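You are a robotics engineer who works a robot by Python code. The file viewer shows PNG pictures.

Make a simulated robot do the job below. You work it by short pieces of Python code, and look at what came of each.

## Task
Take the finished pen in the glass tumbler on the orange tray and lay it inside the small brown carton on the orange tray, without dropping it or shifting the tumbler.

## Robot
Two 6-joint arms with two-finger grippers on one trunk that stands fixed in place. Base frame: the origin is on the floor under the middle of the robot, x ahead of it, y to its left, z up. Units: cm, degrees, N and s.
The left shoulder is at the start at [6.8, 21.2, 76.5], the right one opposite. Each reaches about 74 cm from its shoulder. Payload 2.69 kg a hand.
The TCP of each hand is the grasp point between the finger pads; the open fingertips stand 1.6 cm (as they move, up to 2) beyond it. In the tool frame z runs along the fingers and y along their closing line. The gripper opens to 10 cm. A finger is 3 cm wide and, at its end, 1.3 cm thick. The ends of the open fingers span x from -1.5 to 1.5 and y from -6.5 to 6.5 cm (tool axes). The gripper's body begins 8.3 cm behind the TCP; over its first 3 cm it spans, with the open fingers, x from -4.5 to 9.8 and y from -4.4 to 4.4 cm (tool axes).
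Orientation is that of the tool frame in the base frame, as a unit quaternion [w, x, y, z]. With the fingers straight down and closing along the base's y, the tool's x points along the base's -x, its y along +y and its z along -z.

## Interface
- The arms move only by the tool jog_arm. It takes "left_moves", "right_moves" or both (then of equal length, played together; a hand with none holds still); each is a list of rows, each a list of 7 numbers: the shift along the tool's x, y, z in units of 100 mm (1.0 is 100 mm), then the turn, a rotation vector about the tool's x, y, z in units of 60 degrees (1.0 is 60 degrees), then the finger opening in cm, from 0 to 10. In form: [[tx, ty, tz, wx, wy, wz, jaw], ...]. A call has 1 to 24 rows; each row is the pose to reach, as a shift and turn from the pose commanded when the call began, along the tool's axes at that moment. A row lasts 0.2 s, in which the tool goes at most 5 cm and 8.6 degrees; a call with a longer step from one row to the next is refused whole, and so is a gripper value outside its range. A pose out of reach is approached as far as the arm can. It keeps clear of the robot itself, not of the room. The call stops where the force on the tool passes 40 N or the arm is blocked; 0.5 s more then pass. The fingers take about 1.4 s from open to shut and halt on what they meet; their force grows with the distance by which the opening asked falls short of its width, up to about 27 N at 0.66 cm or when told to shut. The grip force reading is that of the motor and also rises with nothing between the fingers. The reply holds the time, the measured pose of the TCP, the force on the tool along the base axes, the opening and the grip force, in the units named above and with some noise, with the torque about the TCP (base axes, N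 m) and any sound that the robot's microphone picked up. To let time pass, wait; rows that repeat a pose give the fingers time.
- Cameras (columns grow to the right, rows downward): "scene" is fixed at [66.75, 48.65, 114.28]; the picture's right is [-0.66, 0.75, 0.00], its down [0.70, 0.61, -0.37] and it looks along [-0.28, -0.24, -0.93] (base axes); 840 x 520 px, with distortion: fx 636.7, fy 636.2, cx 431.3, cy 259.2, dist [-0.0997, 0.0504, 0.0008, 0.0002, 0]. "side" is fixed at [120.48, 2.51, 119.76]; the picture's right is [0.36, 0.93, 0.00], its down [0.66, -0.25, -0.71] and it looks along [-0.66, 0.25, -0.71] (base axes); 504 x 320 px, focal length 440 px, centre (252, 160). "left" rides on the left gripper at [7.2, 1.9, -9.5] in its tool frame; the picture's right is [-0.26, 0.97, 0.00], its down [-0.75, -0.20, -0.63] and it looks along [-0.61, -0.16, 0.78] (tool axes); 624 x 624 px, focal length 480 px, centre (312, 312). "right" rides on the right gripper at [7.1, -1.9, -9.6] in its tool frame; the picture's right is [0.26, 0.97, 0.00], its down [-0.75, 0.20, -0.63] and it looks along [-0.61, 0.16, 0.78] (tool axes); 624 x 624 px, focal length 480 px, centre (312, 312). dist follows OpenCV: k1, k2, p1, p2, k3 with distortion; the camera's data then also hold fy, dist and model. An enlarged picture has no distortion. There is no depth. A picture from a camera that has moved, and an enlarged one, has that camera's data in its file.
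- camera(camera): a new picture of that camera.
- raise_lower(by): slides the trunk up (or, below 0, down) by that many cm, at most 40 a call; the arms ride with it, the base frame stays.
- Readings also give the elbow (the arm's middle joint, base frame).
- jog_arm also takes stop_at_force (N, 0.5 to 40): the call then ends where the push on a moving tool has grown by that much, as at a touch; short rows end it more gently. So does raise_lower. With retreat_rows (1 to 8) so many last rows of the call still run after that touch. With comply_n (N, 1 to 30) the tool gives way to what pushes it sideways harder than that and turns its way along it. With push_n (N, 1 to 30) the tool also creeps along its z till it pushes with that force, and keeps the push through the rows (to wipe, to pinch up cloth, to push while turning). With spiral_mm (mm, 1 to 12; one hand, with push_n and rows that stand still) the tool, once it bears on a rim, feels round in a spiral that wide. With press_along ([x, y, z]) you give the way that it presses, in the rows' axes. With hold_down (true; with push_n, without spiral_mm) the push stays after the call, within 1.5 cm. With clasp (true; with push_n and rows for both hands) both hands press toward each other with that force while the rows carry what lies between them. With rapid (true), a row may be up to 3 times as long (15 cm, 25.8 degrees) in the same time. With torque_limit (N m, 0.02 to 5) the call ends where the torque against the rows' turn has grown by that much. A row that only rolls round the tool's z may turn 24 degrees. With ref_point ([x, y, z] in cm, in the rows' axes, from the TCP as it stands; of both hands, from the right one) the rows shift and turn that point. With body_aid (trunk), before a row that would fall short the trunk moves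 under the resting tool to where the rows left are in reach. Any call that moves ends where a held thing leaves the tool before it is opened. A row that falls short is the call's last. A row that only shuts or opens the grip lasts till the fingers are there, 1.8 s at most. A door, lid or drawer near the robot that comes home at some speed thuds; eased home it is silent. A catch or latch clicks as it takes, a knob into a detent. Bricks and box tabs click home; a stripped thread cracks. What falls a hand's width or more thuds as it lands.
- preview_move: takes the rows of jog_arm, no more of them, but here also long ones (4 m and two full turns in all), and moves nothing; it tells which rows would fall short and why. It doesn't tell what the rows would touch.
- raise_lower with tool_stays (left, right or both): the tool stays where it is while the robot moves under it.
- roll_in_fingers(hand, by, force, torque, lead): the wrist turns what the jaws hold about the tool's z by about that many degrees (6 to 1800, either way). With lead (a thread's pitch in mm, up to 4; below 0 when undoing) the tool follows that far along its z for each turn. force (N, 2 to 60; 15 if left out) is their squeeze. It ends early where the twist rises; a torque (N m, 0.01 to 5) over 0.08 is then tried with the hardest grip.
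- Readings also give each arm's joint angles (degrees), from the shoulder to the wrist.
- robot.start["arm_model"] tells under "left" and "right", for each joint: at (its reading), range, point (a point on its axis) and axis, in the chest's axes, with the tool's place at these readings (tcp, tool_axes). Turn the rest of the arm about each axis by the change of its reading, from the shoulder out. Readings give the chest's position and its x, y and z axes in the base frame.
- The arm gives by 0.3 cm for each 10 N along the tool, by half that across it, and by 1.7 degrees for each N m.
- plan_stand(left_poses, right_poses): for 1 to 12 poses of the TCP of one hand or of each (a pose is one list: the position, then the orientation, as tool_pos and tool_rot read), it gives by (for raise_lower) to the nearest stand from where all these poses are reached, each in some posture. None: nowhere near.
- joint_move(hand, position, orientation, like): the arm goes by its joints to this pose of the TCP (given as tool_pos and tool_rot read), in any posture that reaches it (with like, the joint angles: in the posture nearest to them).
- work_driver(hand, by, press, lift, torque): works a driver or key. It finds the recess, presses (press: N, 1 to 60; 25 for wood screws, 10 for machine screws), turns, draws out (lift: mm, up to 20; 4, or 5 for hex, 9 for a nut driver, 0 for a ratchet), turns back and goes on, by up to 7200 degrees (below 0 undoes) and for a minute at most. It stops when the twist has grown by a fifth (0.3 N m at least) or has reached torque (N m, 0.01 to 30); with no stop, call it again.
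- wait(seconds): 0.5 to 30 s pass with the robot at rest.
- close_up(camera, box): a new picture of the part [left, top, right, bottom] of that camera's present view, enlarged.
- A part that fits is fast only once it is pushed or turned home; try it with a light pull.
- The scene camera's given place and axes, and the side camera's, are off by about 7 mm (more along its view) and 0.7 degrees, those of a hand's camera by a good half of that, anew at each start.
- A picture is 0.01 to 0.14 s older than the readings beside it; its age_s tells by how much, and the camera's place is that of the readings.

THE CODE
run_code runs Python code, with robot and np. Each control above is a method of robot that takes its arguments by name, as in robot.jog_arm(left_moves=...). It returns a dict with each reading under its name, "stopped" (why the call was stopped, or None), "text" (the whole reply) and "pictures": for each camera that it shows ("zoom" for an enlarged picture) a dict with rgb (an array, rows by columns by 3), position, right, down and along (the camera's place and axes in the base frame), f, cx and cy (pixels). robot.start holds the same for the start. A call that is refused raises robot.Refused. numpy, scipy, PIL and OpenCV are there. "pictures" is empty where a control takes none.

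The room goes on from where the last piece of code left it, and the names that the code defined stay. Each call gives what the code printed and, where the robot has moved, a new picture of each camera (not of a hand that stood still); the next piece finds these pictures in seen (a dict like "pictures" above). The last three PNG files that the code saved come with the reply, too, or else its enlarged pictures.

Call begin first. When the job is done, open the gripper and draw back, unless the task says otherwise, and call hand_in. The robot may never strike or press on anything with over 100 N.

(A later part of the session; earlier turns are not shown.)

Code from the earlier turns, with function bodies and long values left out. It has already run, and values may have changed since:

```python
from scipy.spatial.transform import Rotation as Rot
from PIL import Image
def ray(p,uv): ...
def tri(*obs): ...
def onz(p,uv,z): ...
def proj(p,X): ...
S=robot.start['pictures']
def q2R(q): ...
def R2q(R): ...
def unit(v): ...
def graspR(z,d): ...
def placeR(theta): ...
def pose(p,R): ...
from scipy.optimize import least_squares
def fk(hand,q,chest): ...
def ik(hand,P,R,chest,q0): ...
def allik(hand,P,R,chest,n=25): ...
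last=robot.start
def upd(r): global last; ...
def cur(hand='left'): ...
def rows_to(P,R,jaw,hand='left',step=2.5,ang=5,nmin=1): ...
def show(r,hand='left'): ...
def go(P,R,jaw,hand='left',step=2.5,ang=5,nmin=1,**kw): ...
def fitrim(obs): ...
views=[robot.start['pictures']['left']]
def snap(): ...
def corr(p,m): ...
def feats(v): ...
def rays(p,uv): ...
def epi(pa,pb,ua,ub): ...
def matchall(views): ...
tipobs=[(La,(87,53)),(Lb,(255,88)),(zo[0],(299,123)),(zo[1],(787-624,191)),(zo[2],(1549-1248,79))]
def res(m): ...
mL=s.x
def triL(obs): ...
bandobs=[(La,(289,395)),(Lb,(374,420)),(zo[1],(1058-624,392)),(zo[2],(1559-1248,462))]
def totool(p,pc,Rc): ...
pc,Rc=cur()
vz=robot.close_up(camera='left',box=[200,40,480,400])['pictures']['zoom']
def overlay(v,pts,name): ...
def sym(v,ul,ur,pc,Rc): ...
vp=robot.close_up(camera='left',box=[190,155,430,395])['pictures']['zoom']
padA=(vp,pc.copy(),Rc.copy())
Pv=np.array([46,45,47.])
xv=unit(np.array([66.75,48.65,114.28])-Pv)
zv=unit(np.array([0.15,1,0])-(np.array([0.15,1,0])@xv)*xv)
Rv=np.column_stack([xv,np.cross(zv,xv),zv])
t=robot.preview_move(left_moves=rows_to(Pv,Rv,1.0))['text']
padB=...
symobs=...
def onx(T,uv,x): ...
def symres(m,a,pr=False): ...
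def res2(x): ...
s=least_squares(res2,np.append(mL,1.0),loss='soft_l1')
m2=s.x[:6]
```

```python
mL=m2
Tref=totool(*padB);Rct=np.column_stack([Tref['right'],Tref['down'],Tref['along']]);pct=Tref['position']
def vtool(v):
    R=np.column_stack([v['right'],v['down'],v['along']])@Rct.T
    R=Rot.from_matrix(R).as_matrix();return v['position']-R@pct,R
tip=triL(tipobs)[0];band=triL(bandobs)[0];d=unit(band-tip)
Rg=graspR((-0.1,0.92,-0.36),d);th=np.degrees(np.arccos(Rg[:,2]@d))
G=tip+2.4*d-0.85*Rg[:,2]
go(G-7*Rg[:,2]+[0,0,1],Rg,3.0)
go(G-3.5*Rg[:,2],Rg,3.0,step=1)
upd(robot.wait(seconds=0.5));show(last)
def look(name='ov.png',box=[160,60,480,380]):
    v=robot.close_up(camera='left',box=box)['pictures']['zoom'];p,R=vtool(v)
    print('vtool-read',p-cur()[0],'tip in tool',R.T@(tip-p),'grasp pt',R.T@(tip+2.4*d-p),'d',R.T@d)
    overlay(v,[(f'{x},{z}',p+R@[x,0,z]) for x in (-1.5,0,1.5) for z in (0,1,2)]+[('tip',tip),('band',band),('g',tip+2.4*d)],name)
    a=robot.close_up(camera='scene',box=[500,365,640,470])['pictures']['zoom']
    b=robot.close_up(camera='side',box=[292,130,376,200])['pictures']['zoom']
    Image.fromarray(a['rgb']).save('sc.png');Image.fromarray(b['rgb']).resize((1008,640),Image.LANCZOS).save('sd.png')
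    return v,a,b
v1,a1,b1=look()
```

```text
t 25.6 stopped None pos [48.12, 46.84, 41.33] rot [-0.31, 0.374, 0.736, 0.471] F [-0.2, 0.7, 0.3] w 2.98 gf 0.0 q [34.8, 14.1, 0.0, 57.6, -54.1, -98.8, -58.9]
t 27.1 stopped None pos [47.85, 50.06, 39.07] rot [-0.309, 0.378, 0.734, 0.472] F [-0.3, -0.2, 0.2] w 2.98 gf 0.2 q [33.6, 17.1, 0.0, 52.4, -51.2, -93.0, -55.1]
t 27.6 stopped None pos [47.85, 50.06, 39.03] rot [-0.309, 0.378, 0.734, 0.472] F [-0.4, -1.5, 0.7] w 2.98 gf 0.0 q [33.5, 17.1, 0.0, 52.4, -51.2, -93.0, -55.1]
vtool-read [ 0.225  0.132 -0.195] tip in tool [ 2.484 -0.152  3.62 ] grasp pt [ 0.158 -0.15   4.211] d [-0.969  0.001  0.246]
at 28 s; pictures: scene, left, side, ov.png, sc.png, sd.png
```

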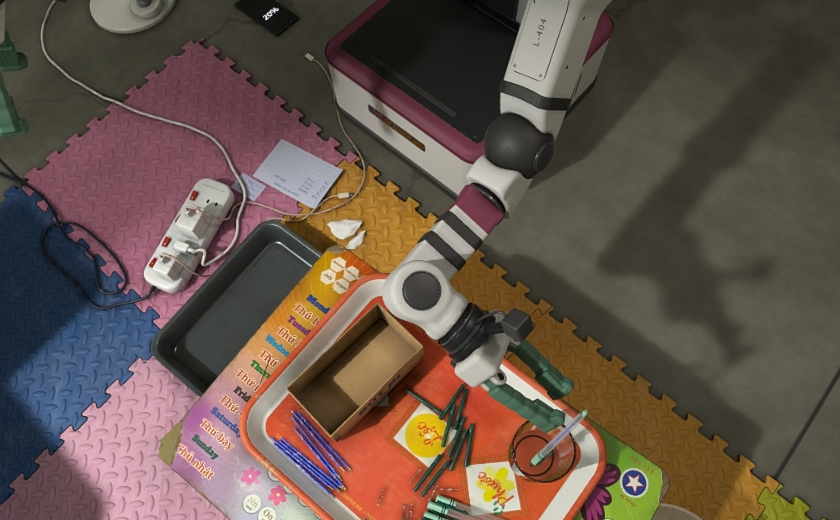

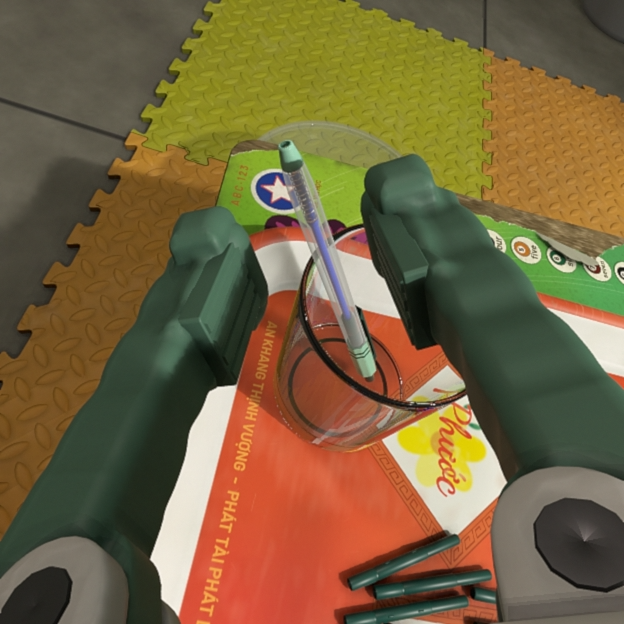

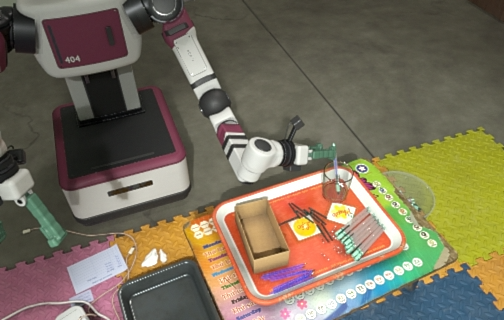

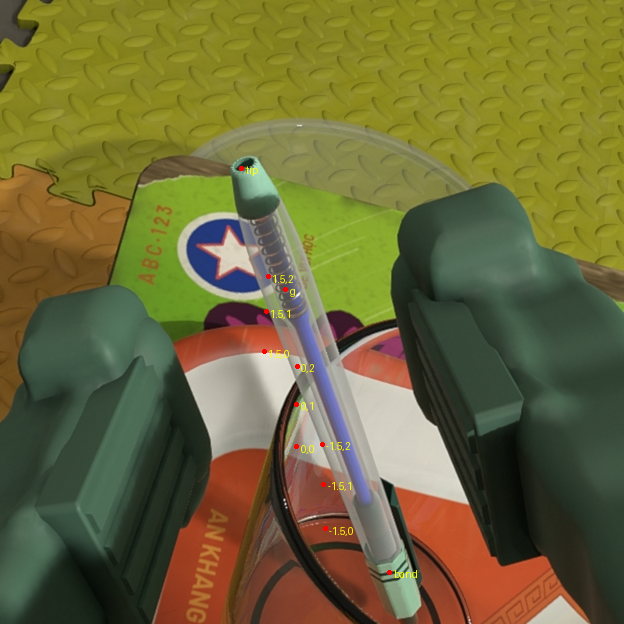

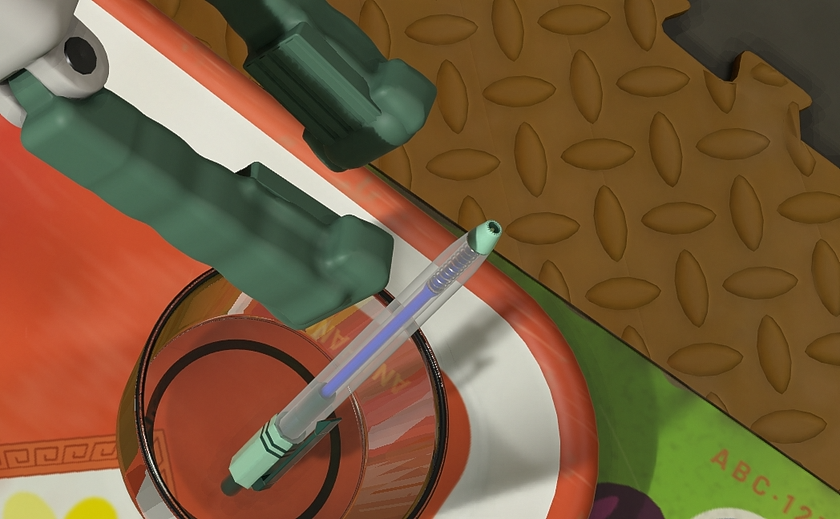

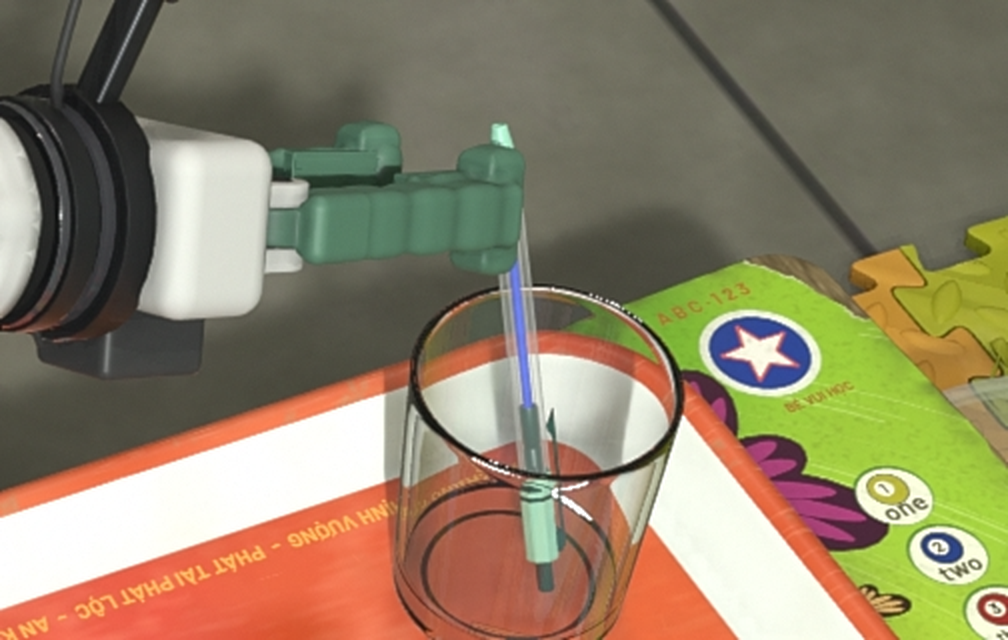

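```python
np.set_printoptions(precision=2)
for zt in [(-0.15,0.96,-0.2),(-0.2,0.95,-0.22),(-0.25,0.94,-0.22),(-0.12,0.98,-0.14)]:
  R_=graspR(zt,d);th_=np.degrees(np.arccos(R_[:,2]@d));G_=tip+2.4*d-1.0*R_[:,2]
  for dz in (-10,-14):
    ch=np.array([0,0.1,76.5+dz]);print(zt,round(th_,1),dz)
    q=last['left_joint angles']
    for nm,P,R in [('pre',G_-4*R_[:,2],R_),('g',G_,R_),('lift',G_+[0,0,12],R_),('over',np.array([54.8,28.7,36]),placeR(th_)),('place',np.array([54.8,28.7,26.5]),placeR(th_))]:
        q,e=ik('left',P,R,ch,q);pts=fk('left',q,ch)[2];print('   ',nm,q.round(0),round(e,2),'elbow',pts[3].round(0),'wrist',pts[5].round(1))
```

```text
(-0.15, 0.96, -0.2) 85.6 -10
    pre [ 38.  15.   0.  35. -61. -92. -44.] 0.0 elbow [28. 26. 47.] wrist [51.3 29.4 42.5]
    g [ 38.  19.   0.  30. -59. -87. -41.] 0.0 elbow [28. 28. 47.] wrist [50.7 33.3 41.7]
    lift [ 38.  24.   0.  58. -57. -99. -67.] 0.0 elbow [28. 31. 48.] wrist [50.7 33.3 53.7]
    over [  44.   15.    0.   73.   17. -111.    5.] 0.0 elbow [30. 26. 49.] wrist [53.3 28.8 56.4]
    place [ 41.  12.   0.  56.  13. -91.   1.] 0.0 elbow [29. 25. 47.] wrist [53.3 28.8 46.9]
(-0.15, 0.96, -0.2) 85.6 -14
    pre [ 37.  16.   0.  46. -61. -96. -54.] 0.0 elbow [28. 27. 42.] wrist [51.3 29.4 42.5]
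    g [ 36.  20.   0.  43. -58. -92. -51.] 0.0 elbow [27. 29. 43.] wrist [50.7 33.3 41.7]
    lift [  40.   26.    0.   63.  -56. -101.  -74.] 0.0 elbow [29. 31. 45.] wrist [50.7 33.3 53.7]
    over [  47.   17.    0.   75.   20. -115.    7.] 1.0 elbow [31. 26. 46.] wrist [53.7 29.  55.9]
    place [  41.   13.    0.   65.   14. -100.    3.] 0.0 elbow [29. 25. 43.] wrist [53.3 28.8 46.9]
(-0.2, 0.95, -0.22) 86.0 -10
    pre [ 42.  15.   0.  28. -59. -93. -41.] 0.0 elbow [30. 26. 48.] wrist [52.6 29.8 43. ]
    g [ 42.  19.   0.  23. -57. -87. -39.] 0.0 elbow [30. 28. 49.] wrist [51.8 33.6 42.1]
    lift [  40.   24.    0.   54.  -56. -100.  -66.] 0.0 elbow [29. 30. 49.] wrist [51.8 33.6 54.1]
    over [  44.   15.    0.   73.   17. -111.    5.] 0.0 elbow [30. 26. 49.] wrist [53.4 28.8 56.5]
    place [ 41.  12.   0.  55.  13. -91.   1.] 0.0 elbow [29. 24. 47.] wrist [53.4 28.8 47. ]
(-0.2, 0.95, -0.22) 86.0 -14
    pre [ 40.  16.   0.  41. -59. -98. -52.] 0.0 elbow [29. 27. 44.] wrist [52.6 29.8 43. ]
    g [ 39.  20.   0.  38. -56. -93. -50.] 0.0 elbow [29. 29. 44.] wrist [51.8 33.6 42.1]
    lift [  42.   26.    0.   59.  -55. -103.  -72.] 0.0 elbow [29. 31. 46.] wrist [51.8 33.6 54.1]
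    over [  47.   17.    0.   74.   20. -115.    6.] 1.04 elbow [31. 26. 46.] wrist [53.9 29.  55.8]
    place [  42.   13.    0.   64.   15. -101.    3.] 0.0 elbow [29. 25. 44.] wrist [53.4 28.8 47. ]
(-0.25, 0.94, -0.22) 87.4 -10
    pre [ 49.  15.   0.  15. -57. -92. -35.] 0.0 elbow [32. 25. 51.] wrist [53.9 30.1 43. ]
    g [ 50.  19.   0.   6. -57. -85. -32.] 0.0 elbow [32. 27. 52.] wrist [52.9 33.8 42.1]
    lift [  43.   24.    0.   49.  -55. -102.  -63.] 0.0 elbow [30. 30. 50.] wrist [52.9 33.8 54.1]
    over [  45.   15.    0.   71.   17. -112.    5.] 0.0 elbow [31. 26. 49.] wrist [53.9 28.8 56.5]
    place [ 43.  12.   0.  52.  13. -92.   1.] 0.0 elbow [30. 24. 48.] wrist [53.9 28.8 47. ]
(-0.25, 0.94, -0.22) 87.4 -14
    pre [ 44.  17.   0.  33. -58. -98. -48.] 0.0 elbow [30. 26. 45.] wrist [53.9 30.1 43. ]
    g [ 43.  20.   0.  31. -56. -94. -47.] 0.0 elbow [30. 28. 45.] wrist [52.9 33.8 42.1]
    lift [  45.   26.    0.   54.  -56. -104.  -70.] 0.0 elbow [30. 31. 47.] wrist [52.9 33.8 54.1]
    over [  48.   17.    0.   71.   19. -115.    6.] 1.17 elbow [32. 26. 47.] wrist [54.5 29.  55.8]
    place [  43.   13.    0.   62.   15. -101.    3.] 0.0 elbow [30. 25. 44.] wrist [53.9 28.8 47. ]
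(-0.12, 0.98, -0.14) 87.9 -10
    pre [ 37.  14.   0.  34. -66. -91. -42.] 0.0 elbow [27. 26. 46.] wrist [50.5 29.  40.9]
    g [ 37.  18.   0.  29. -64. -85. -39.] 0.0 elbow [28. 28. 47.] wrist [50.1 33.  40.4]
    lift [ 36.  23.   0.  59. -60. -96. -66.] 0.0 elbow [27. 31. 47.] wrist [50.1 33.  52.4]
    over [  45.   15.    0.   70.   17. -112.    5.] 0.0 elbow [31. 26. 49.] wrist [54.1 28.8 56.5]
    place [ 43.  12.   0.  51.  13. -92.   1.] 0.0 elbow [30. 24. 48.] wrist [54.  28.8 47. ]
(-0.12, 0.98, -0.14) 87.9 -14
    pre [ 35.  15.   0.  46. -65. -94. -52.] 0.0 elbow [27. 27. 42.] wrist [50.5 29.  40.9]
    g [ 35.  20.   0.  43. -62. -90. -50.] 0.0 elbow [27. 29. 42.] wrist [50.1 33.  40.4]
    lift [ 38.  25.   0.  64. -59. -99. -73.] 0.0 elbow [28. 31. 44.] wrist [50.  33.  52.4]
    over [  49.   17.    0.   70.   19. -115.    6.] 1.21 elbow [32. 26. 47.] wrist [54.7 29.  55.8]
    place [  43.   13.    0.   61.   15. -101.    3.] 0.0 elbow [30. 25. 44.] wrist [54.  28.8 47. ]
at 28 s; pictures: none, as the robot has not moved
```

```python
tipobs.append((v1,(246,164)));bandobs.append((v1,(390,573)))
print(triL(tipobs),triL(bandobs))
tip=triL(tipobs)[0];band=triL(bandobs)[0];d=unit(band-tip)
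off=vtool(v1)[0]-cur()[0]
Rg=graspR((-0.15,0.96,-0.2),d);th=np.degrees(np.arccos(Rg[:,2]@d))
G=tip+2.5*d-1.05*Rg[:,2]
go(G-3.0*Rg[:,2]-off,Rg,3.0,step=1,ang=3)
upd(robot.wait(seconds=0.5));show(last)
v2,a2,b2=look()
```

```text
(array([46.31, 54.16, 39.48]), [0.06, 0.02, 0.12, 0.09, 0.13, 0.08, 0.08]) (array([52.03, 53.83, 29.09]), [0.11, 0.1, 0.04, 0.05, 0.04, 0.01])
t 28.7 stopped None pos [48.06, 50.27, 38.23] rot [-0.368, 0.347, 0.692, 0.515] F [-0.3, 1.2, 0.2] w 2.98 gf 0.0 q [37.7, 15.5, 0.0, 34.4, -61.1, -90.9, -44.1]
t 29.2 stopped None pos [48.04, 50.28, 38.24] rot [-0.366, 0.347, 0.693, 0.515] F [-0.5, 1.0, 1.2] w 2.98 gf 0.1 q [37.6, 15.6, 0.0, 34.7, -60.9, -91.0, -44.3]
vtool-read [ 0.1  -0.13 -0.11] tip in tool [ 2.48 -0.03  3.89] grasp pt [ 0.09 -0.02  4.07] d [-1.    0.01  0.08]
at 29 s; pictures: scene, left, side, ov.png, sc.png, sd.png
```

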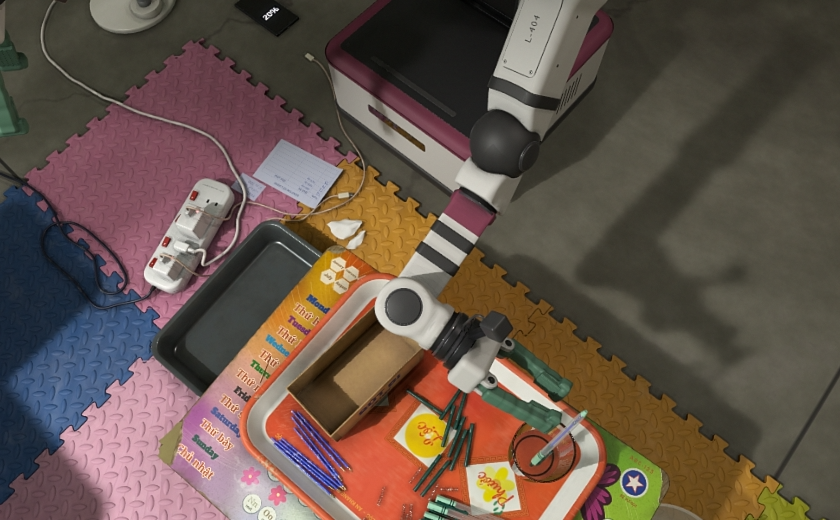

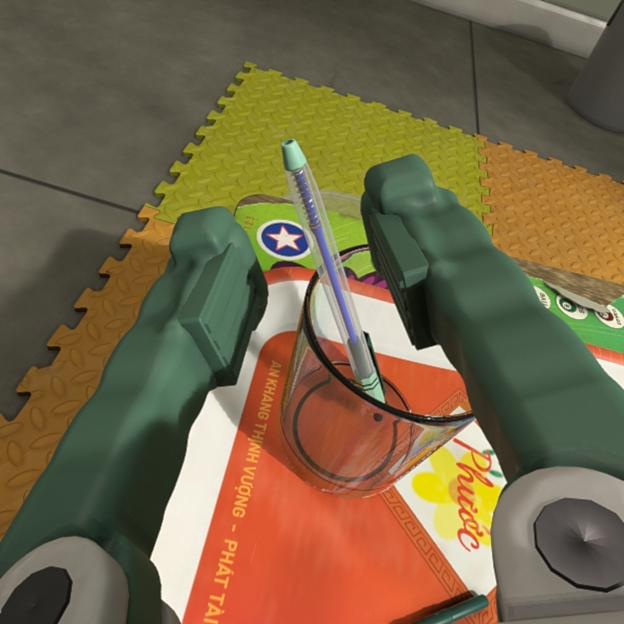

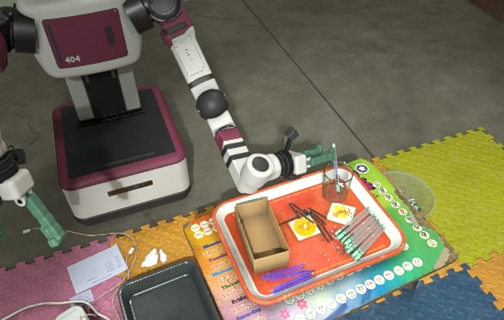

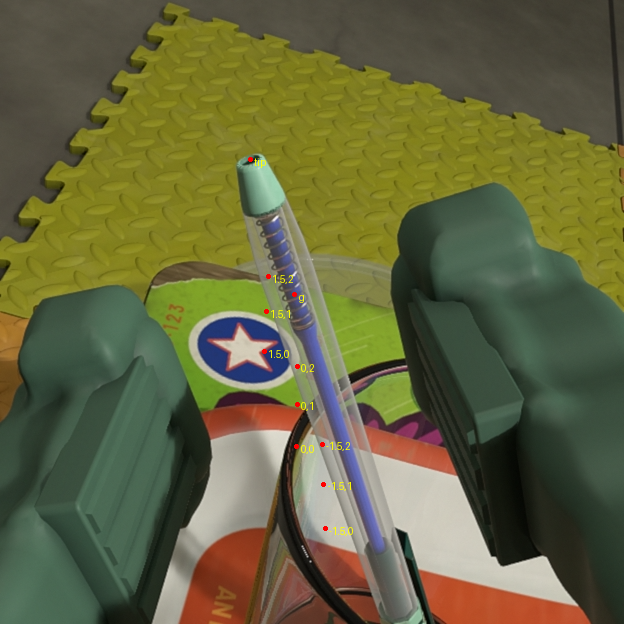

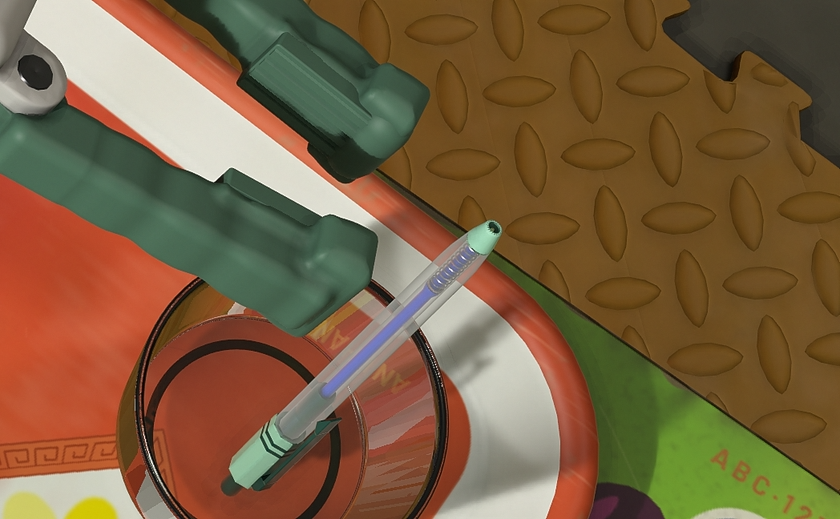

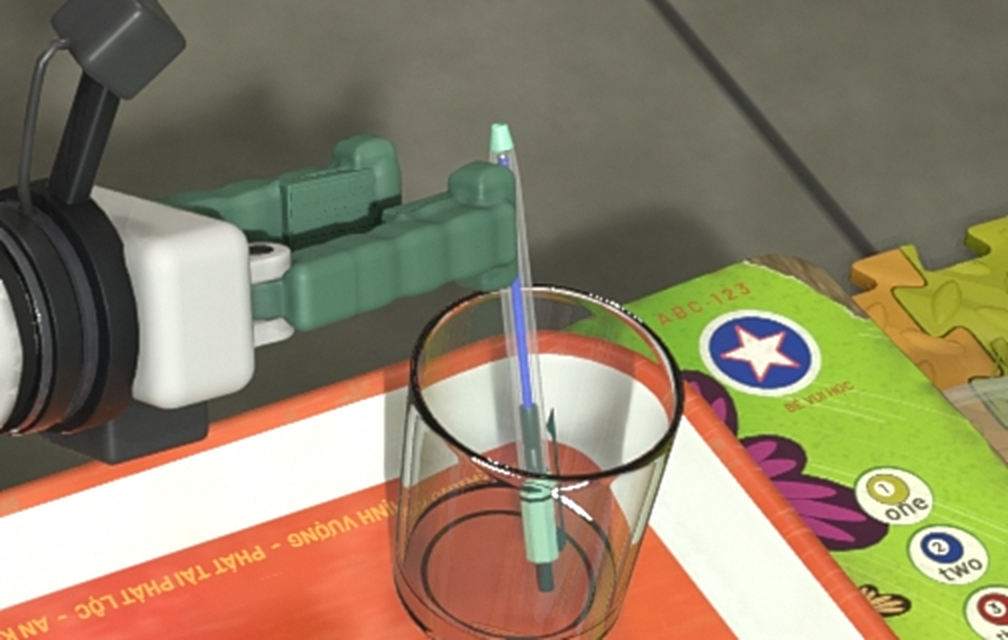

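```python
rows=[[0.005*k/8,0,0.305*k/8,0,0,0,3.0] for k in range(1,9)]
r=upd(robot.jog_arm(left_moves=rows,stop_at_force=4));show(r)
upd(robot.wait(seconds=0.5));show(last)
v3,a3,b3=look(box=[170,130,470,430])
```

```text
t 31.1 stopped None pos [47.47, 53.06, 37.63] rot [-0.368, 0.348, 0.692, 0.515] F [-0.6, -0.9, 0.4] w 2.98 gf 0.0 q [37.7, 18.7, 0.0, 31.1, -59.3, -87.0, -42.5]
t 31.6 stopped None pos [47.48, 53.04, 37.64] rot [-0.366, 0.348, 0.692, 0.516] F [-0.5, -0.5, 0.6] w 2.98 gf 0.1 q [37.6, 18.7, 0.0, 31.2, -59.2, -87.0, -42.6]
vtool-read [ 0.27 -0.08 -0.11] tip in tool [ 2.52 -0.07  0.99] grasp pt [ 0.12 -0.05  1.17] d [-1.    0.01  0.08]
at 32 s; pictures: scene, left, side, ov.png, sc.png, sd.png
```

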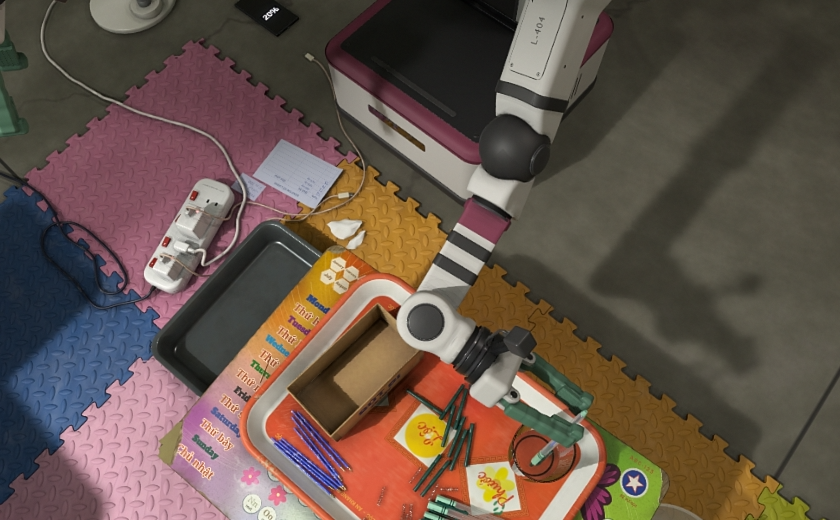

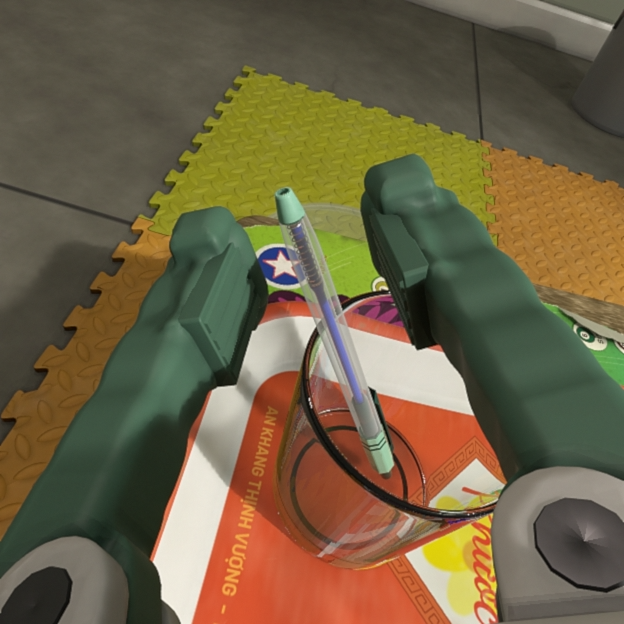

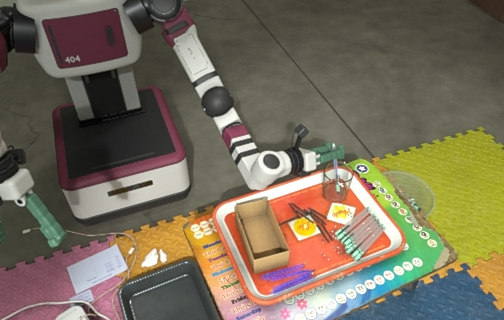

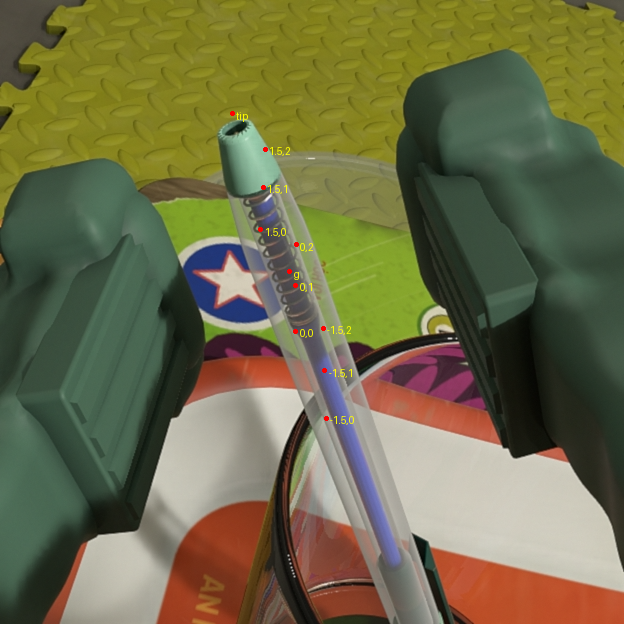

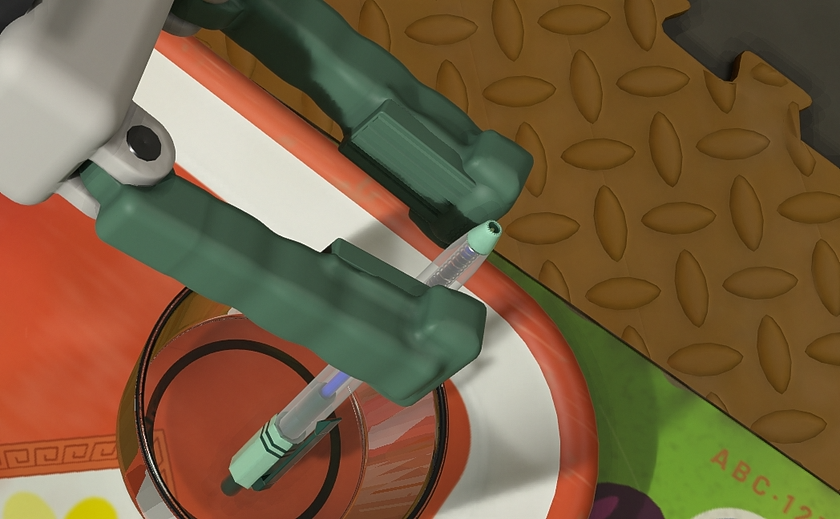

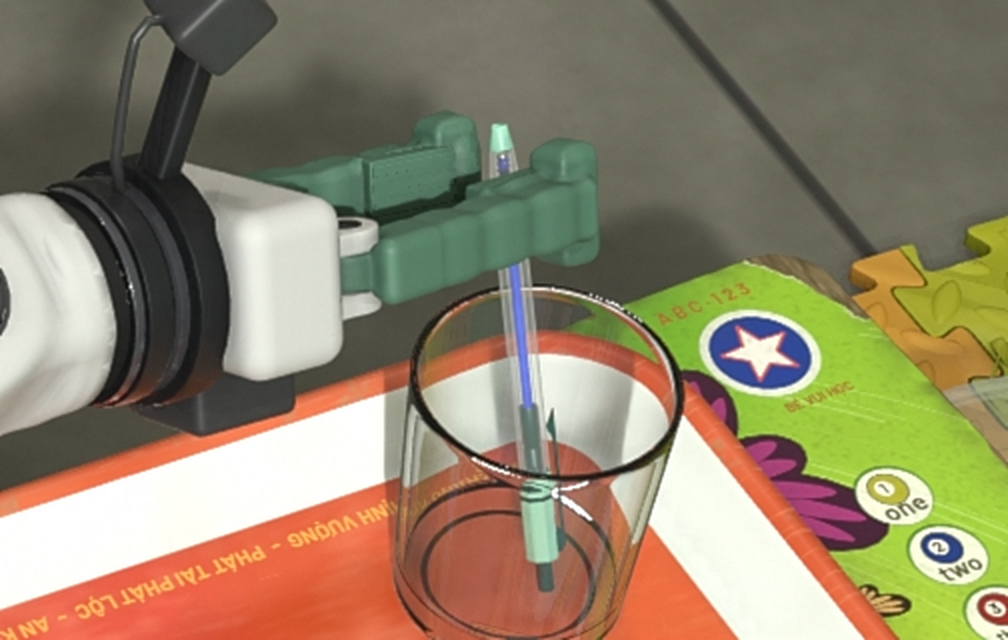

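```python
r=upd(robot.jog_arm(left_moves=[[0,0,0,0,0,0,w] for w in (2.4,1.9,1.5)]));show(r)
r=upd(robot.jog_arm(left_moves=[[0,0,0,0,0,0,w] for w in (1.1,0.7,0.3,0.3,0.3)]));show(r);print(r['text'])
v4,a4,b4=look(box=[170,130,470,430])
```

```text
t 32.8 stopped None pos [47.51, 53.03, 37.66] rot [-0.367, 0.349, 0.692, 0.515] F [-0.4, 0.4, -0.6] w 1.49 gf 0.0 q [37.7, 18.7, 0.0, 31.1, -59.2, -87.0, -42.6]
t 34.2 stopped None pos [47.52, 53.05, 37.61] rot [-0.367, 0.348, 0.692, 0.515] F [-0.6, 0.6, 0.3] w 0.81 gf 20.2 q [37.8, 18.7, 0.0, 30.7, -59.3, -86.9, -42.4]
t: 34.2
left_tool_pos: [47.52, 53.05, 37.61]
left_tool_rot: [-0.367, 0.348, 0.692, 0.515]
left_ft_force: [-0.6, 0.6, 0.3]
left_mean force: [-0.03, -0.04, 0.25]
left_ft_torque: [0.0, -0.01, -0.01]
left_gripper_width: 0.81
left_grasp_force: 20.2
left_joint angles: [37.8, 18.7, 0.0, 30.7, -59.3, -86.9, -42.4]
left_elbow: [28.05, 28.01, 46.84]
right_tool_pos: [64.74, -17.51, 57.8]
right_tool_rot: [0.15, 0.248, 0.956, 0.054]
right_ft_force: [-0.1, 0.1, -0.6]
right_mean force: [-0.06, -0.1, -0.15]
right_ft_torque: [-0.03, -0.01, 0.03]
right_gripper_width: 9.98
right_grasp_force: 0.1
right_joint angles: [80.1, 23.8, 0.0, 41.9, -158.1, 103.9, -145.8]
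right_elbow: [37.52, -24.55, 67.0]
left joints allow a turn about the tool's z of: [130.0, -210.0]
trunk travel left (down, up): [-22.3, 71.7]
chest position: [-0.01, 0.04, 66.51]
chest axes: [[1.0, 0.0, -0.0002], [0.0, 1.0, 0.0], [0.0002, 0.0, 1.0]]
vtool-read [ 0.3   0.12 -0.07] tip in tool [ 2.52 -0.19  0.8 ] grasp pt [ 0.12 -0.17  0.98] d [-1.    0.01  0.07]
at 34 s; pictures: scene, left, side, ov.png, sc.png, sd.png
```

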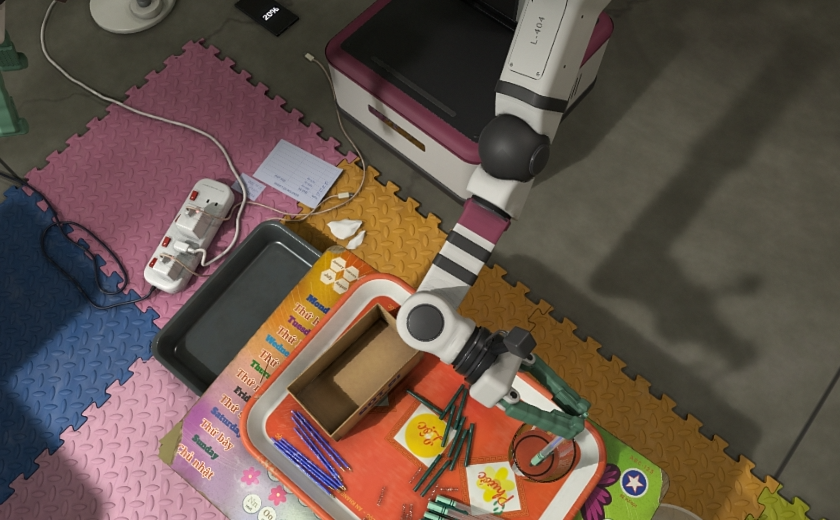

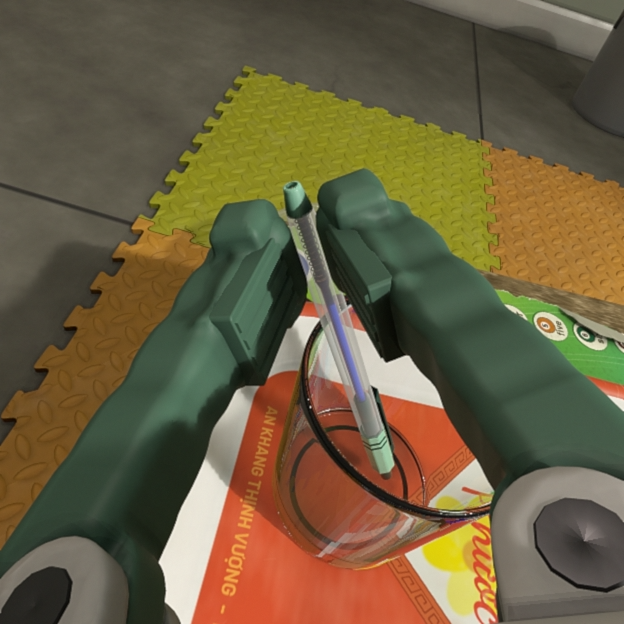

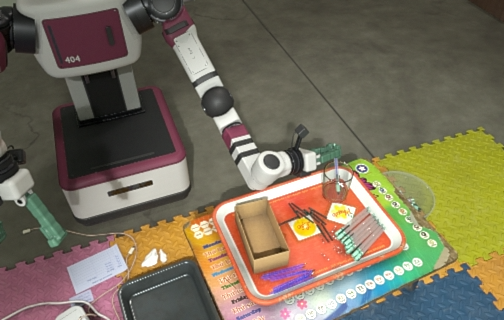

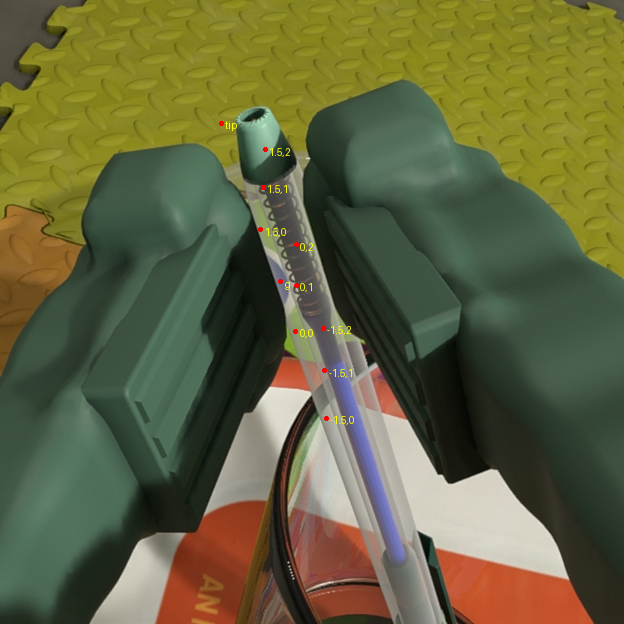

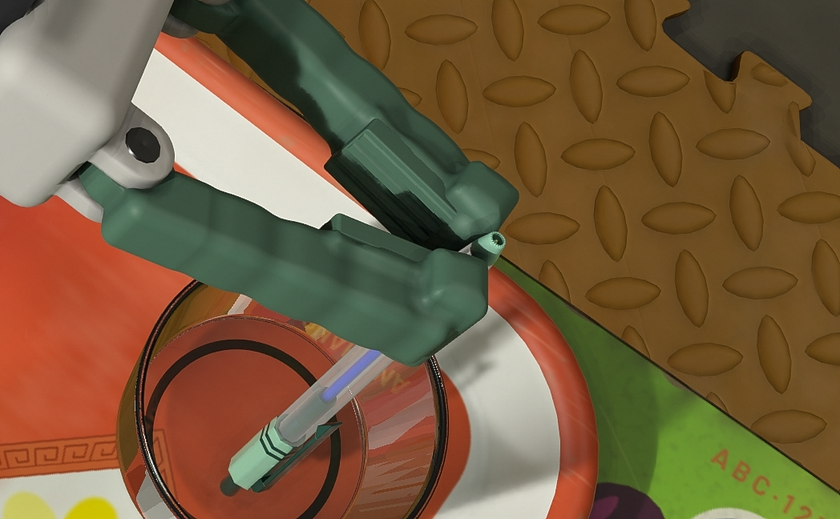

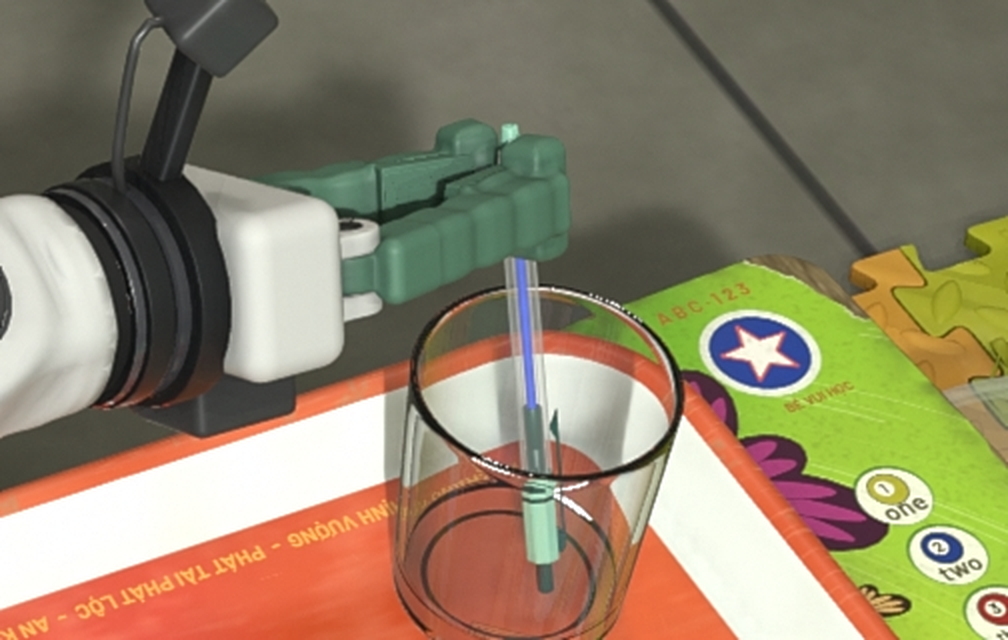

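```python
JAW=0.3
p,R=cur();r=go(p+[0,0,2.0],R,JAW,step=0.4)
upd(robot.wait(seconds=1));show(last)
v5=robot.close_up(camera='left',box=[170,160,500,490])['pictures']['zoom']
b5=robot.close_up(camera='side',box=[292,125,376,205])['pictures']['zoom']
```

```text
t 35.5 stopped None pos [47.52, 53.01, 39.77] rot [-0.367, 0.349, 0.692, 0.515] F [0.4, -0.1, 0.5] w 0.81 gf 20.1 q [36.3, 19.4, 0.0, 38.3, -58.6, -89.5, -48.0]
t 36.5 stopped None pos [47.52, 53.01, 39.75] rot [-0.367, 0.349, 0.692, 0.515] F [-0.4, 0.1, -0.2] w 0.81 gf 19.9 q [36.4, 19.4, 0.0, 38.2, -58.6, -89.5, -47.9]
at 37 s; pictures: scene, left, side, 089_zoom.png, 090_zoom.png
```

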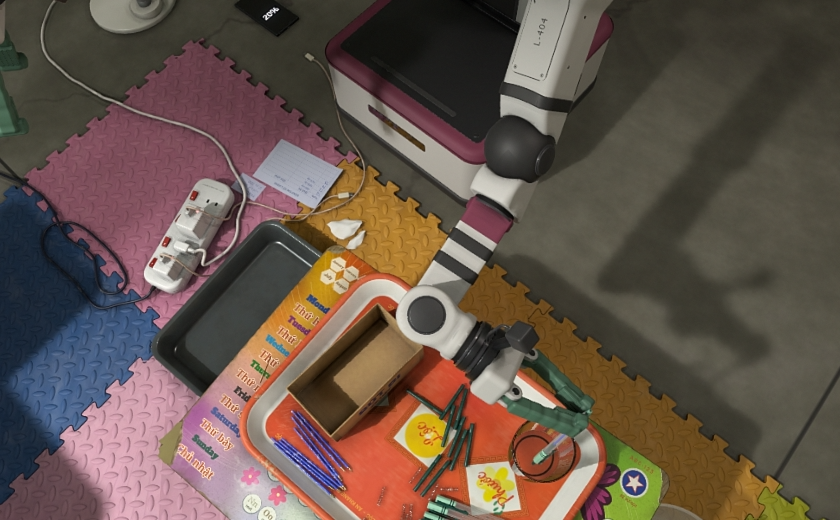

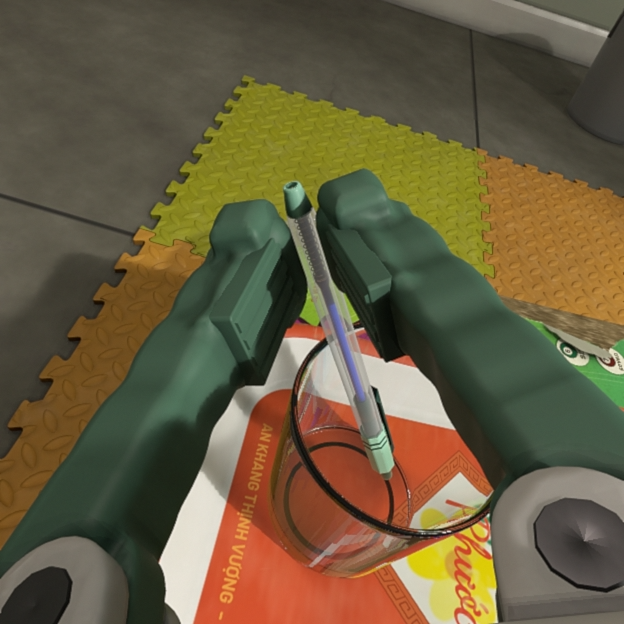

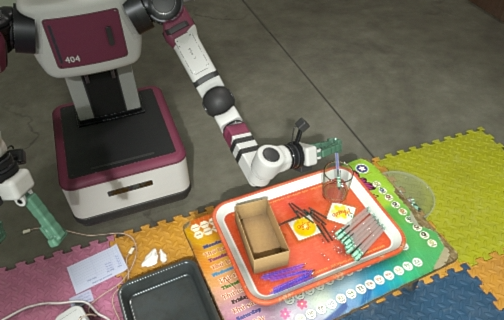

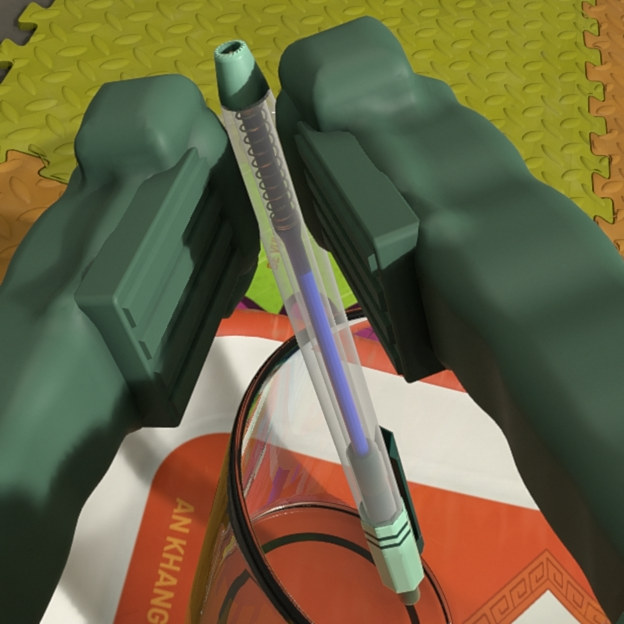

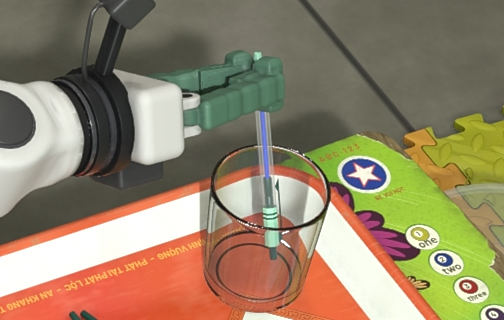

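```python
p,R=cur();T=p+[-1.5,-0.4,11]
print(robot.preview_move(left_moves=rows_to(T,R,JAW,step=0.8))['text'])
r=go(T,R,JAW,step=0.8)
upd(robot.wait(seconds=0.5));show(last)
v6=robot.close_up(camera='left',box=[170,160,500,490])['pictures']['zoom']
b6=robot.close_up(camera='side',box=[280,90,390,205])['pictures']['zoom']
a6=robot.close_up(camera='scene',box=[500,365,660,490])['pictures']['zoom']
```

```text
every row is in reach
t 39.8 stopped None pos [45.84, 52.66, 50.64] rot [-0.367, 0.349, 0.692, 0.515] F [0.0, -0.3, 0.7] w 0.81 gf 20.0 q [34.7, 24.3, 0.0, 66.7, -56.9, -101.5, -72.2]
t 40.3 stopped None pos [45.83, 52.66, 50.65] rot [-0.367, 0.349, 0.692, 0.515] F [-0.6, 0.4, 0.5] w 0.81 gf 19.1 q [34.7, 24.3, 0.0, 66.6, -56.9, -101.5, -72.1]
at 40 s; pictures: scene, left, side, 095_zoom.png, 096_zoom.png, 097_zoom.png
```

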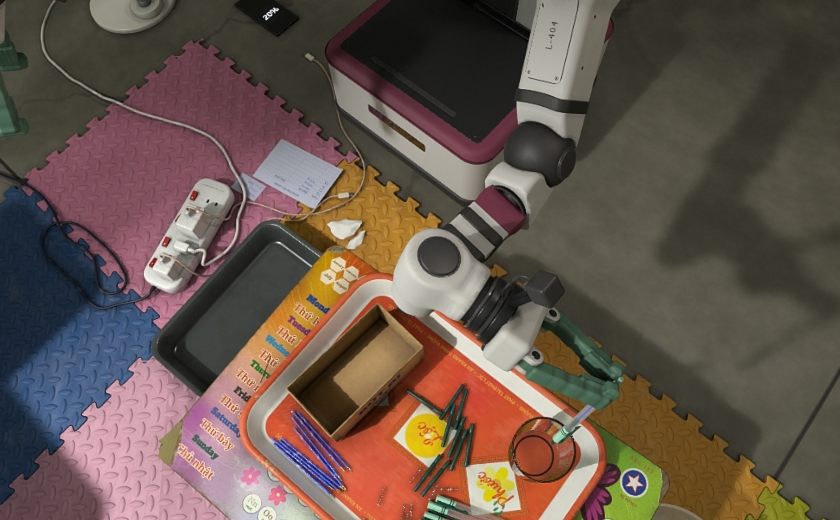

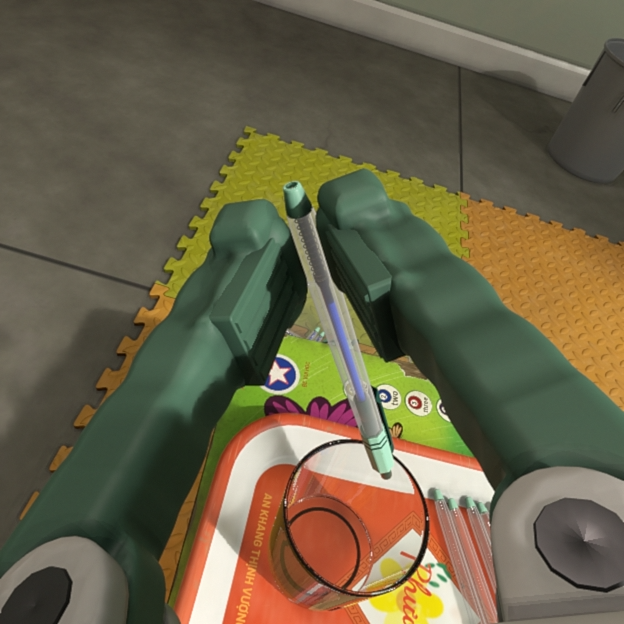

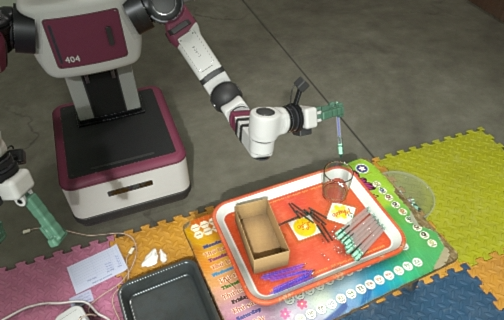

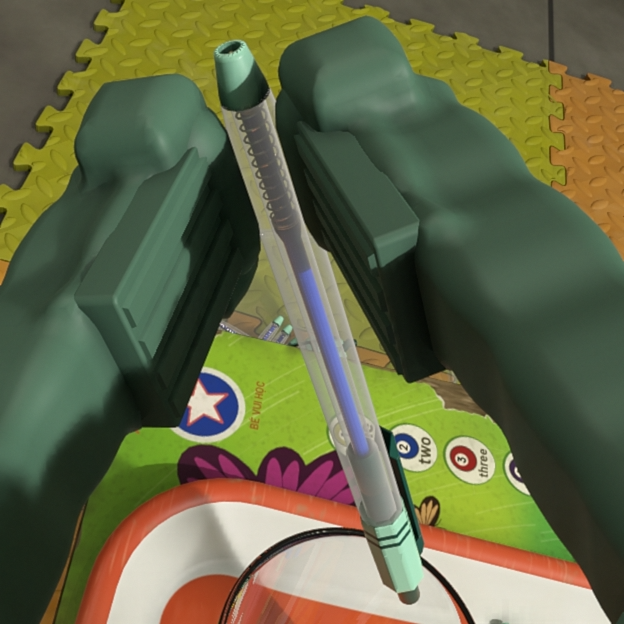

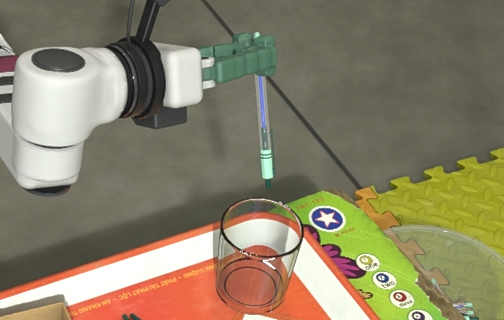

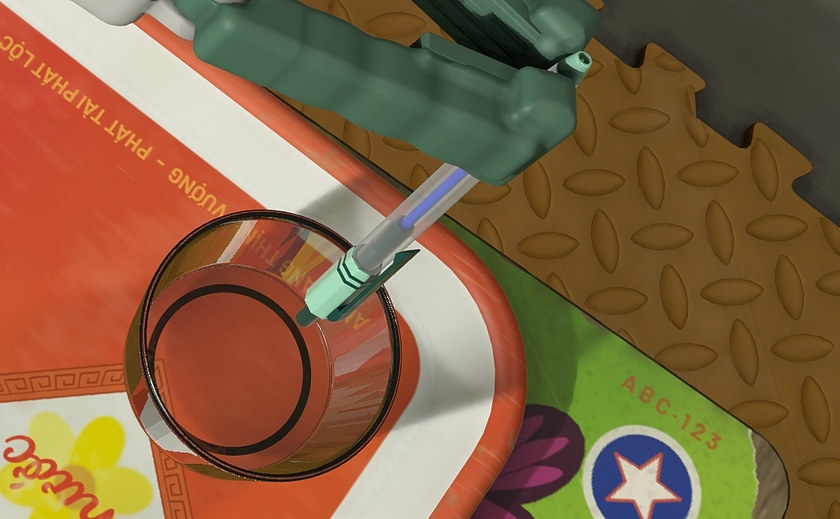

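```python
ch=np.array(last['chest position']);q0=np.array(last['left_joint angles'])
Rp=placeR(80);Po=np.array([54.5,28.3,38.0])
q1,e=ik('left',Po,Rp,ch,[44,15,0,73,17,-111,5]);print(q1,e)
p0,R0=cur();pm,Rm,_=fk('left',q0,ch);dpm=p0-pm
pen_end_t=np.array([-12.6,0,2.1])
def qpath(n):
    out=[]
    for k in range(1,n+1):
        s=k/n;s=s*s*(3-2*s)*0.5+0.5*s
        P,R,pts=fk('left',q0+(q1-q0)*s,ch);out.append((P+dpm*(1-s),R))
    return out
path=qpath(24)
for P,R in path[::2]+path[-1:]: print(P,'end',P+R@pen_end_t,'z',R[:,2])
def rows_path(path,jaw):
    p0,R0=cur();return [list(map(float,np.concatenate([R0.T@(P-p0)/10,np.degrees(Rot.from_matrix(R0.T@R).as_rotvec())/60,[jaw]]))) for P,R in path]
rows=rows_path(path,JAW);print(np.abs(np.diff(np.array(rows),axis=0)).max(0))
print(robot.preview_move(left_moves=rows)['text'])
```

```text
[  40.36   15.69    0.     84.2    17.68 -112.87    7.44] 5.541957936010098e-14
[46.02 52.5  50.13] end [52.28 52.9  39.  ] z [-0.14  0.96 -0.23]
[46.56 51.96 48.79] end [53.86 51.59 38.31] z [-0.12  0.94 -0.32]
[47.3  51.08 47.14] end [55.77 49.82 37.66] z [-0.09  0.9  -0.42]
[48.23 49.74 45.32] end [57.85 47.66 37.16] z [-0.05  0.85 -0.53]
[49.31 47.91 43.47] end [59.92 45.2  36.89] z [-0.    0.77 -0.64]
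[50.45 45.6  41.75] end [61.85 42.56 36.85] z [ 0.05  0.67 -0.74]
[51.57 42.88 40.3 ] end [63.52 39.83 36.97] z [ 0.09  0.56 -0.82]
[52.56 39.89 39.18] end [64.87 37.12 37.19] z [ 0.13  0.44 -0.89]
[53.36 36.82 38.44] end [65.89 34.5  37.45] z [ 0.15  0.32 -0.94]
[53.94 33.87 38.04] end [66.58 32.07 37.69] z [ 0.17  0.2  -0.97]
[54.29 31.25 37.91] end [66.99 29.93 37.9 ] z [ 0.17  0.1  -0.98]
[54.46 29.12 37.95] end [67.2  28.19 38.06] z [ 0.17  0.02 -0.98]
[54.5 28.3 38. ] end [67.25 27.51 38.12] z [ 0.17 -0.01 -0.98]
[0.12 0.02 0.15 0.06 0.06 0.05 0.  ]
every row is in reach
at 40 s; pictures: scene, side
```

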